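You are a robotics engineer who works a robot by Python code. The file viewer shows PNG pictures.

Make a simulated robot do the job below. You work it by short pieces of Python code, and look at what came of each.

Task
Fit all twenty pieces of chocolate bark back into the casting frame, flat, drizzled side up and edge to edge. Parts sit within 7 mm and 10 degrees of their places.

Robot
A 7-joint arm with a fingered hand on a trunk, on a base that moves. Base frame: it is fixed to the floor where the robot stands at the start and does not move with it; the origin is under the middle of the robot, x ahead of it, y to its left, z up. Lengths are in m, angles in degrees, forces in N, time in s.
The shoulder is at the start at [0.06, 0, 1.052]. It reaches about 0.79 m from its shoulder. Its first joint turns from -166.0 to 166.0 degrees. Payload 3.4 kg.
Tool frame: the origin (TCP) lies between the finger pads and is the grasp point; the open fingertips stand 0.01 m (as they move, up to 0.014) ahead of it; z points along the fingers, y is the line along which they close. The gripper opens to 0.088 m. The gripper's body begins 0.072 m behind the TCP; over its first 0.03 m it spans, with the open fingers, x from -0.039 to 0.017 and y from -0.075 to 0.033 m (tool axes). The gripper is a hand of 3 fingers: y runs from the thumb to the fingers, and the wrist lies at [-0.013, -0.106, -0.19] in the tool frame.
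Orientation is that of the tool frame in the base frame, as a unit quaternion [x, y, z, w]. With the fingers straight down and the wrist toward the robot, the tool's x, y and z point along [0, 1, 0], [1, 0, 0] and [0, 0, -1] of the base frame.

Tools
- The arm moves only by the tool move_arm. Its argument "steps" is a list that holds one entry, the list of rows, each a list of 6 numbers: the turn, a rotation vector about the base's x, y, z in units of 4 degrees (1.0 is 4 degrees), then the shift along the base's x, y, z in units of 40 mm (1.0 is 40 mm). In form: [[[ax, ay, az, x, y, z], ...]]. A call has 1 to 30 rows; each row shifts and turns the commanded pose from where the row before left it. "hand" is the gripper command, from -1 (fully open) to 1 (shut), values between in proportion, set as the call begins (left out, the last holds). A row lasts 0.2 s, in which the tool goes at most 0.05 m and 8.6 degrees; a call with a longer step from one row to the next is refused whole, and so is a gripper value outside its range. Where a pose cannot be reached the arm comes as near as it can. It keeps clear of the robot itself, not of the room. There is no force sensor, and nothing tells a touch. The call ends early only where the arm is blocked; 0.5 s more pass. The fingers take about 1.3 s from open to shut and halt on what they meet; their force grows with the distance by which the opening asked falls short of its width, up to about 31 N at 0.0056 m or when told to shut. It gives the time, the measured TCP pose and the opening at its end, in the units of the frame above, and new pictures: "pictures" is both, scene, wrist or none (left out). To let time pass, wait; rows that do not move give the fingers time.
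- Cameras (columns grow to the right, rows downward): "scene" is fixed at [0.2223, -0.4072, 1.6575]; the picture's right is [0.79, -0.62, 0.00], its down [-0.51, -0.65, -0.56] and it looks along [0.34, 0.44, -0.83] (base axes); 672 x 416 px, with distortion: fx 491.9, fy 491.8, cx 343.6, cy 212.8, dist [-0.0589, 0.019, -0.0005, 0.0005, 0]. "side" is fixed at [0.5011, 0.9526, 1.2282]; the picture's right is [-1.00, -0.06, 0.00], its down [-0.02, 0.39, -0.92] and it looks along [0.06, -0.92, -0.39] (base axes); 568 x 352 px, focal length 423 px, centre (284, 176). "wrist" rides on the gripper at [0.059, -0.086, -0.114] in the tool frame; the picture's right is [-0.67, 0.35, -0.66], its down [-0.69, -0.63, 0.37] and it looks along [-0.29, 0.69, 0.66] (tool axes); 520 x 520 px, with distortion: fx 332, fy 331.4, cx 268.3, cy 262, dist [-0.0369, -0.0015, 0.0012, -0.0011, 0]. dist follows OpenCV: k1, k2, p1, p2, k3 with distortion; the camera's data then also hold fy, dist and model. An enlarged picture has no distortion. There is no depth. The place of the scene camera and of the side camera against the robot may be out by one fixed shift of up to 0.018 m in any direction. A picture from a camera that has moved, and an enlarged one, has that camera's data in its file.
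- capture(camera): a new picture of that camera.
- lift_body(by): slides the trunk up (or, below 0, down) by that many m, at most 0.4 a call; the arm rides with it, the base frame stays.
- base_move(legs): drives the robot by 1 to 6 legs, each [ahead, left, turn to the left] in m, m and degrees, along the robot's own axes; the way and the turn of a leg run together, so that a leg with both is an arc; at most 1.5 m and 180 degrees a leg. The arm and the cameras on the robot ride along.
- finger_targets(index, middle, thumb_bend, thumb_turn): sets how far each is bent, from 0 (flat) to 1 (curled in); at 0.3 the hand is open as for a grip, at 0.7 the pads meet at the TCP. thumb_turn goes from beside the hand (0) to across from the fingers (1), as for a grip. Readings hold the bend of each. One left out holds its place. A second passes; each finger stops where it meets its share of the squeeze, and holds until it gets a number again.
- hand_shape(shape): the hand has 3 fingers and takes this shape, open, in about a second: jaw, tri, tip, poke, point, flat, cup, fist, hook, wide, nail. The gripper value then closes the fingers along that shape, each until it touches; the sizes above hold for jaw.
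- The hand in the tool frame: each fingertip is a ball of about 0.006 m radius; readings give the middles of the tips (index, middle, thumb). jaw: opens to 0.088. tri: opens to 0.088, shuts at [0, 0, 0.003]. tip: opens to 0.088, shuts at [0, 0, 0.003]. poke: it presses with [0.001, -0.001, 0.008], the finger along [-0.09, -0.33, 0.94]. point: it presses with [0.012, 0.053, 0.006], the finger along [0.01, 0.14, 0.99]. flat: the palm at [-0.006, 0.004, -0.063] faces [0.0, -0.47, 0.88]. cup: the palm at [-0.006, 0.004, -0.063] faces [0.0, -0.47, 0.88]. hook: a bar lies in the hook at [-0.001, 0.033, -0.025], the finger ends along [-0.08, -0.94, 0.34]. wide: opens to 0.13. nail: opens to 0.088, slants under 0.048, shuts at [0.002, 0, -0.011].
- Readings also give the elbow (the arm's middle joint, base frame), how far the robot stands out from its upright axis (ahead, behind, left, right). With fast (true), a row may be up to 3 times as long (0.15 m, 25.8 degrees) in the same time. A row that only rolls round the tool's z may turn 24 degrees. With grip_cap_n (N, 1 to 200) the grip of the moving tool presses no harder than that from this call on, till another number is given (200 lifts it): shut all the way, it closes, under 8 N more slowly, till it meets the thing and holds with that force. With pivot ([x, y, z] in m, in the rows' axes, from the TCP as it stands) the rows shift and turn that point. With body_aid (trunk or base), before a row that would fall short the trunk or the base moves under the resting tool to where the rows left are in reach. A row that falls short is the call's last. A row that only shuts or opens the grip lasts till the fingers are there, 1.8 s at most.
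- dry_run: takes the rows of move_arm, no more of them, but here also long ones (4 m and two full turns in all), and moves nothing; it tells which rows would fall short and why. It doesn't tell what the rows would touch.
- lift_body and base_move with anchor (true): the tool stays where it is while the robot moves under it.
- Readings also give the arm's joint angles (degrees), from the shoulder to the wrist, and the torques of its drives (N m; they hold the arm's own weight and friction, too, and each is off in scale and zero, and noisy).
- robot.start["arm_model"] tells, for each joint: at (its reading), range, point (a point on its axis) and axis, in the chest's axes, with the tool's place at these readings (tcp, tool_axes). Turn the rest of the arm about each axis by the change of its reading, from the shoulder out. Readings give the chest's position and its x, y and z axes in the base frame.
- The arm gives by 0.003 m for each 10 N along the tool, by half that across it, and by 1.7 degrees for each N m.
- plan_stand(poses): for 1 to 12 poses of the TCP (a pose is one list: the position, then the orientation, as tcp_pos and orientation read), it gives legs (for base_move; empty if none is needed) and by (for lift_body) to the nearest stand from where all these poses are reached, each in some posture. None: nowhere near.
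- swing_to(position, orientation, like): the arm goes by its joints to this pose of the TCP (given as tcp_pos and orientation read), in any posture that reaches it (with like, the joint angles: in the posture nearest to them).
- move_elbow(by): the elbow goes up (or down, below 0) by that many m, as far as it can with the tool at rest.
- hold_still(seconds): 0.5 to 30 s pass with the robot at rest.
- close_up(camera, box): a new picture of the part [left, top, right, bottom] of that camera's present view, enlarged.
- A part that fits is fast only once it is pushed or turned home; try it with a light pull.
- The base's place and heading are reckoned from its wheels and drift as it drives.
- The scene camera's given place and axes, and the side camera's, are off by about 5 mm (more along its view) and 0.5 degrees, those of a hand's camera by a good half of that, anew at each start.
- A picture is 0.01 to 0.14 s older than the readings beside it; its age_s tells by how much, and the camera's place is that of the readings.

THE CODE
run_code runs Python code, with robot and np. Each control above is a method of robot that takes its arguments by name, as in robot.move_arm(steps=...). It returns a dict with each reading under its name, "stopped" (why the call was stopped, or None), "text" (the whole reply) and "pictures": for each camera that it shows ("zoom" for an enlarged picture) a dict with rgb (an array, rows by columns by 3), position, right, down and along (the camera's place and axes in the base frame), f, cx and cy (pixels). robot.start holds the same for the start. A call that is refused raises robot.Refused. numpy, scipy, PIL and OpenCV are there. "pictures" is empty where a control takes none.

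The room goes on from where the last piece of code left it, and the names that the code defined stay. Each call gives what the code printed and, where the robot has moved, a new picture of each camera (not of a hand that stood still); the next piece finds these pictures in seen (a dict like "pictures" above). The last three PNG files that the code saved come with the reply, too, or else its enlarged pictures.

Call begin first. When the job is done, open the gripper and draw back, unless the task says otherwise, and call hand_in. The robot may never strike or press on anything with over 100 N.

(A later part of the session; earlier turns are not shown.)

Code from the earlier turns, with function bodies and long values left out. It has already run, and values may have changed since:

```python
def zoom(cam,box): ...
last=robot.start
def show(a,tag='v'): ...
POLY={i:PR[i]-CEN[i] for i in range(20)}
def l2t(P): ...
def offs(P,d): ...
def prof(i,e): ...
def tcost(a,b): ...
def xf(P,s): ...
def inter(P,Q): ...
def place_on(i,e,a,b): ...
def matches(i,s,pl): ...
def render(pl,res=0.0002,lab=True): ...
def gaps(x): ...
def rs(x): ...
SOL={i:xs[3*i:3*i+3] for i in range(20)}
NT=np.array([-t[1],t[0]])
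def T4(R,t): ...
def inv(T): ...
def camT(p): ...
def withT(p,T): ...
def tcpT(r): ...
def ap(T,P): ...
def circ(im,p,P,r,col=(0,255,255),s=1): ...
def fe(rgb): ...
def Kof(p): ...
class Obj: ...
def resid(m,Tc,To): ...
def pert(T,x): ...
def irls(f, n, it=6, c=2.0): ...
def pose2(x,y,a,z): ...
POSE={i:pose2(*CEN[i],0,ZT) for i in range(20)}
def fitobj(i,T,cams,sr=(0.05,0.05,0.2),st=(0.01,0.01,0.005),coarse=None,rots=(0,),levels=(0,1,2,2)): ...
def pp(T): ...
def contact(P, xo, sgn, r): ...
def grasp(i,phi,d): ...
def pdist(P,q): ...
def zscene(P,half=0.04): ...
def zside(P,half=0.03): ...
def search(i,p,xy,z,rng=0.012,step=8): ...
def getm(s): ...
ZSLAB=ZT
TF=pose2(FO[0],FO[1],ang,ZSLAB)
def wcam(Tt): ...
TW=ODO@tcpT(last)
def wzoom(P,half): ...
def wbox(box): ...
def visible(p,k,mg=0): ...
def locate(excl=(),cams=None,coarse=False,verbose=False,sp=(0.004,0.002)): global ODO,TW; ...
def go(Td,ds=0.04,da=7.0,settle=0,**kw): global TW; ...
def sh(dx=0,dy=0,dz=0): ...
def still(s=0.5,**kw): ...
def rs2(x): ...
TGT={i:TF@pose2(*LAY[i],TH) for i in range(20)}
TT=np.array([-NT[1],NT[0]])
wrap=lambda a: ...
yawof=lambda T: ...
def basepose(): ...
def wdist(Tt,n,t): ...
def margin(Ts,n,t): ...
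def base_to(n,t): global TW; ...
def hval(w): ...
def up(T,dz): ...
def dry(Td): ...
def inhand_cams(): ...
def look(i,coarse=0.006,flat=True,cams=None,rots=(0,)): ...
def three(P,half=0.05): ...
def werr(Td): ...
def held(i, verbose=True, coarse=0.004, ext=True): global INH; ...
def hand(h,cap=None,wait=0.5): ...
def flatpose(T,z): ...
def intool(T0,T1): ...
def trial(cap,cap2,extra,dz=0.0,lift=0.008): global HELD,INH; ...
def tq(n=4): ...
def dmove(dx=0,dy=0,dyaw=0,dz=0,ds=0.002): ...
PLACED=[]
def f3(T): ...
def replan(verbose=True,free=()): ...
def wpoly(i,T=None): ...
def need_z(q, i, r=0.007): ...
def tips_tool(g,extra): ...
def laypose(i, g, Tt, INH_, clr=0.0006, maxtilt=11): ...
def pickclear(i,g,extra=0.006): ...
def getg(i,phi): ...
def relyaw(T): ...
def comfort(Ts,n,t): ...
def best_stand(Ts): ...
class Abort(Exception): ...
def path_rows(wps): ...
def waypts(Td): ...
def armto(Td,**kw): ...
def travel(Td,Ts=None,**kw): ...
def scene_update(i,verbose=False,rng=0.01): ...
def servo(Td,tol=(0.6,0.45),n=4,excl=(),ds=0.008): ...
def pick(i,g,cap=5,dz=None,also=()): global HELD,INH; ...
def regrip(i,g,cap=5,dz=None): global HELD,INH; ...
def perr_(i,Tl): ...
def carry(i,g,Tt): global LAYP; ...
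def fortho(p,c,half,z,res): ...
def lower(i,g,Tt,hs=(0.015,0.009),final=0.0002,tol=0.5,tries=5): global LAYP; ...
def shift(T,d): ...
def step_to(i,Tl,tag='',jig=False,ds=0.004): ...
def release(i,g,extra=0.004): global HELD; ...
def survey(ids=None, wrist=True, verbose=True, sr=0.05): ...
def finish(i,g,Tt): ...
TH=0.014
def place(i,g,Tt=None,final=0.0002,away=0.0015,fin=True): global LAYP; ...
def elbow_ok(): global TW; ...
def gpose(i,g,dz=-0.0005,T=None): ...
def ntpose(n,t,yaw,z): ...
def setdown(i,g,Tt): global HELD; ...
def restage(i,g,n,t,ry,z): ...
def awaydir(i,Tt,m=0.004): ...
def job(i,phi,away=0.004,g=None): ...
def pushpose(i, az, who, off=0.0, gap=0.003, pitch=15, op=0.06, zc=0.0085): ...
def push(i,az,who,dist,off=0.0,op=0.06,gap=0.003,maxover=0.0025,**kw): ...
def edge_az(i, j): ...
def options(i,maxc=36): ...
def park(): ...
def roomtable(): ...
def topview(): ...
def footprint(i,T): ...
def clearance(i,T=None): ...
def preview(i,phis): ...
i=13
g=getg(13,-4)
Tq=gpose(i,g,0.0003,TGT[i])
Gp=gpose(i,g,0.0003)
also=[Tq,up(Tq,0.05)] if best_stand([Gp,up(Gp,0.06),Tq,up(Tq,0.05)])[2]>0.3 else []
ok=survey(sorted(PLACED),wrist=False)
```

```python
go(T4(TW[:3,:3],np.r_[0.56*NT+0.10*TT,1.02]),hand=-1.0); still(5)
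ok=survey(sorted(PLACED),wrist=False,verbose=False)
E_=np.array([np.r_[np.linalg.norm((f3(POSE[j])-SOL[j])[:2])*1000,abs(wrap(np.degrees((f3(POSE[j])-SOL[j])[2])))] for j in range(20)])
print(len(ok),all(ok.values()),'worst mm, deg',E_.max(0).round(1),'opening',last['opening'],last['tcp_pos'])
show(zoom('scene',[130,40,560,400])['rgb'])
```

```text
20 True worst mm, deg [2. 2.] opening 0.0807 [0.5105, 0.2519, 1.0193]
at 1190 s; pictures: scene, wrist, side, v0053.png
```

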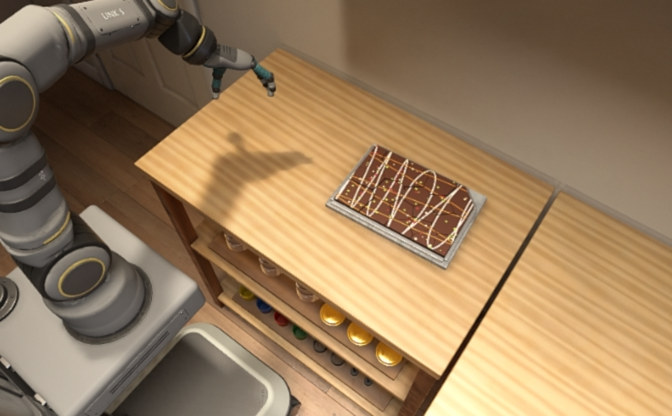

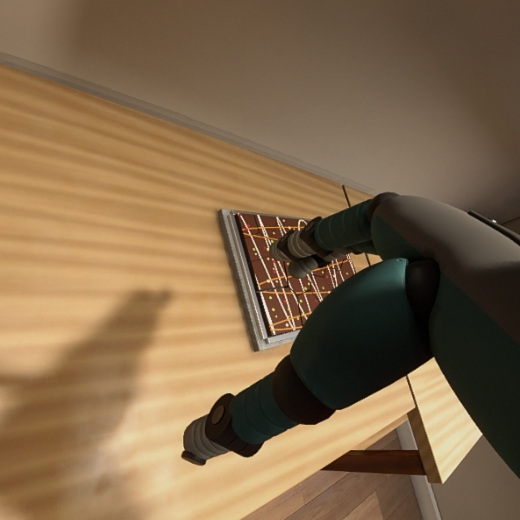

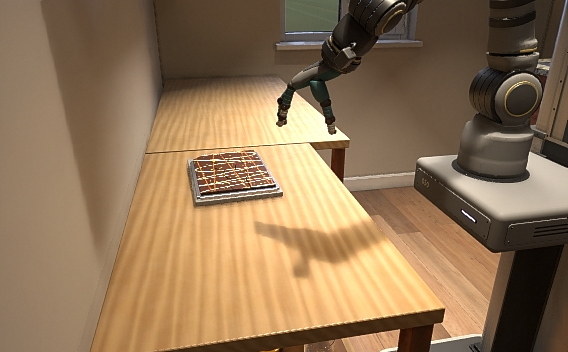

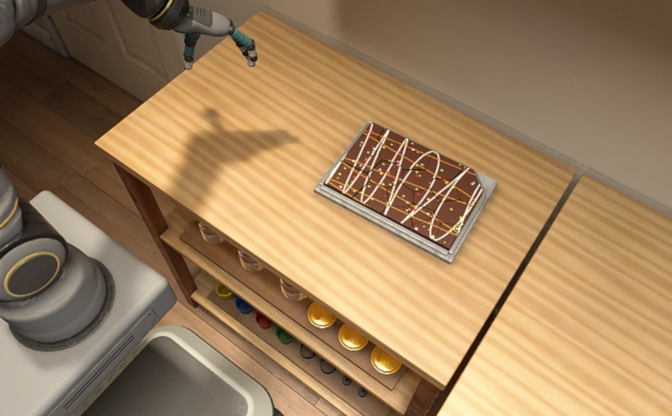

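Request:
hand_in()

```text
Handed in.
```

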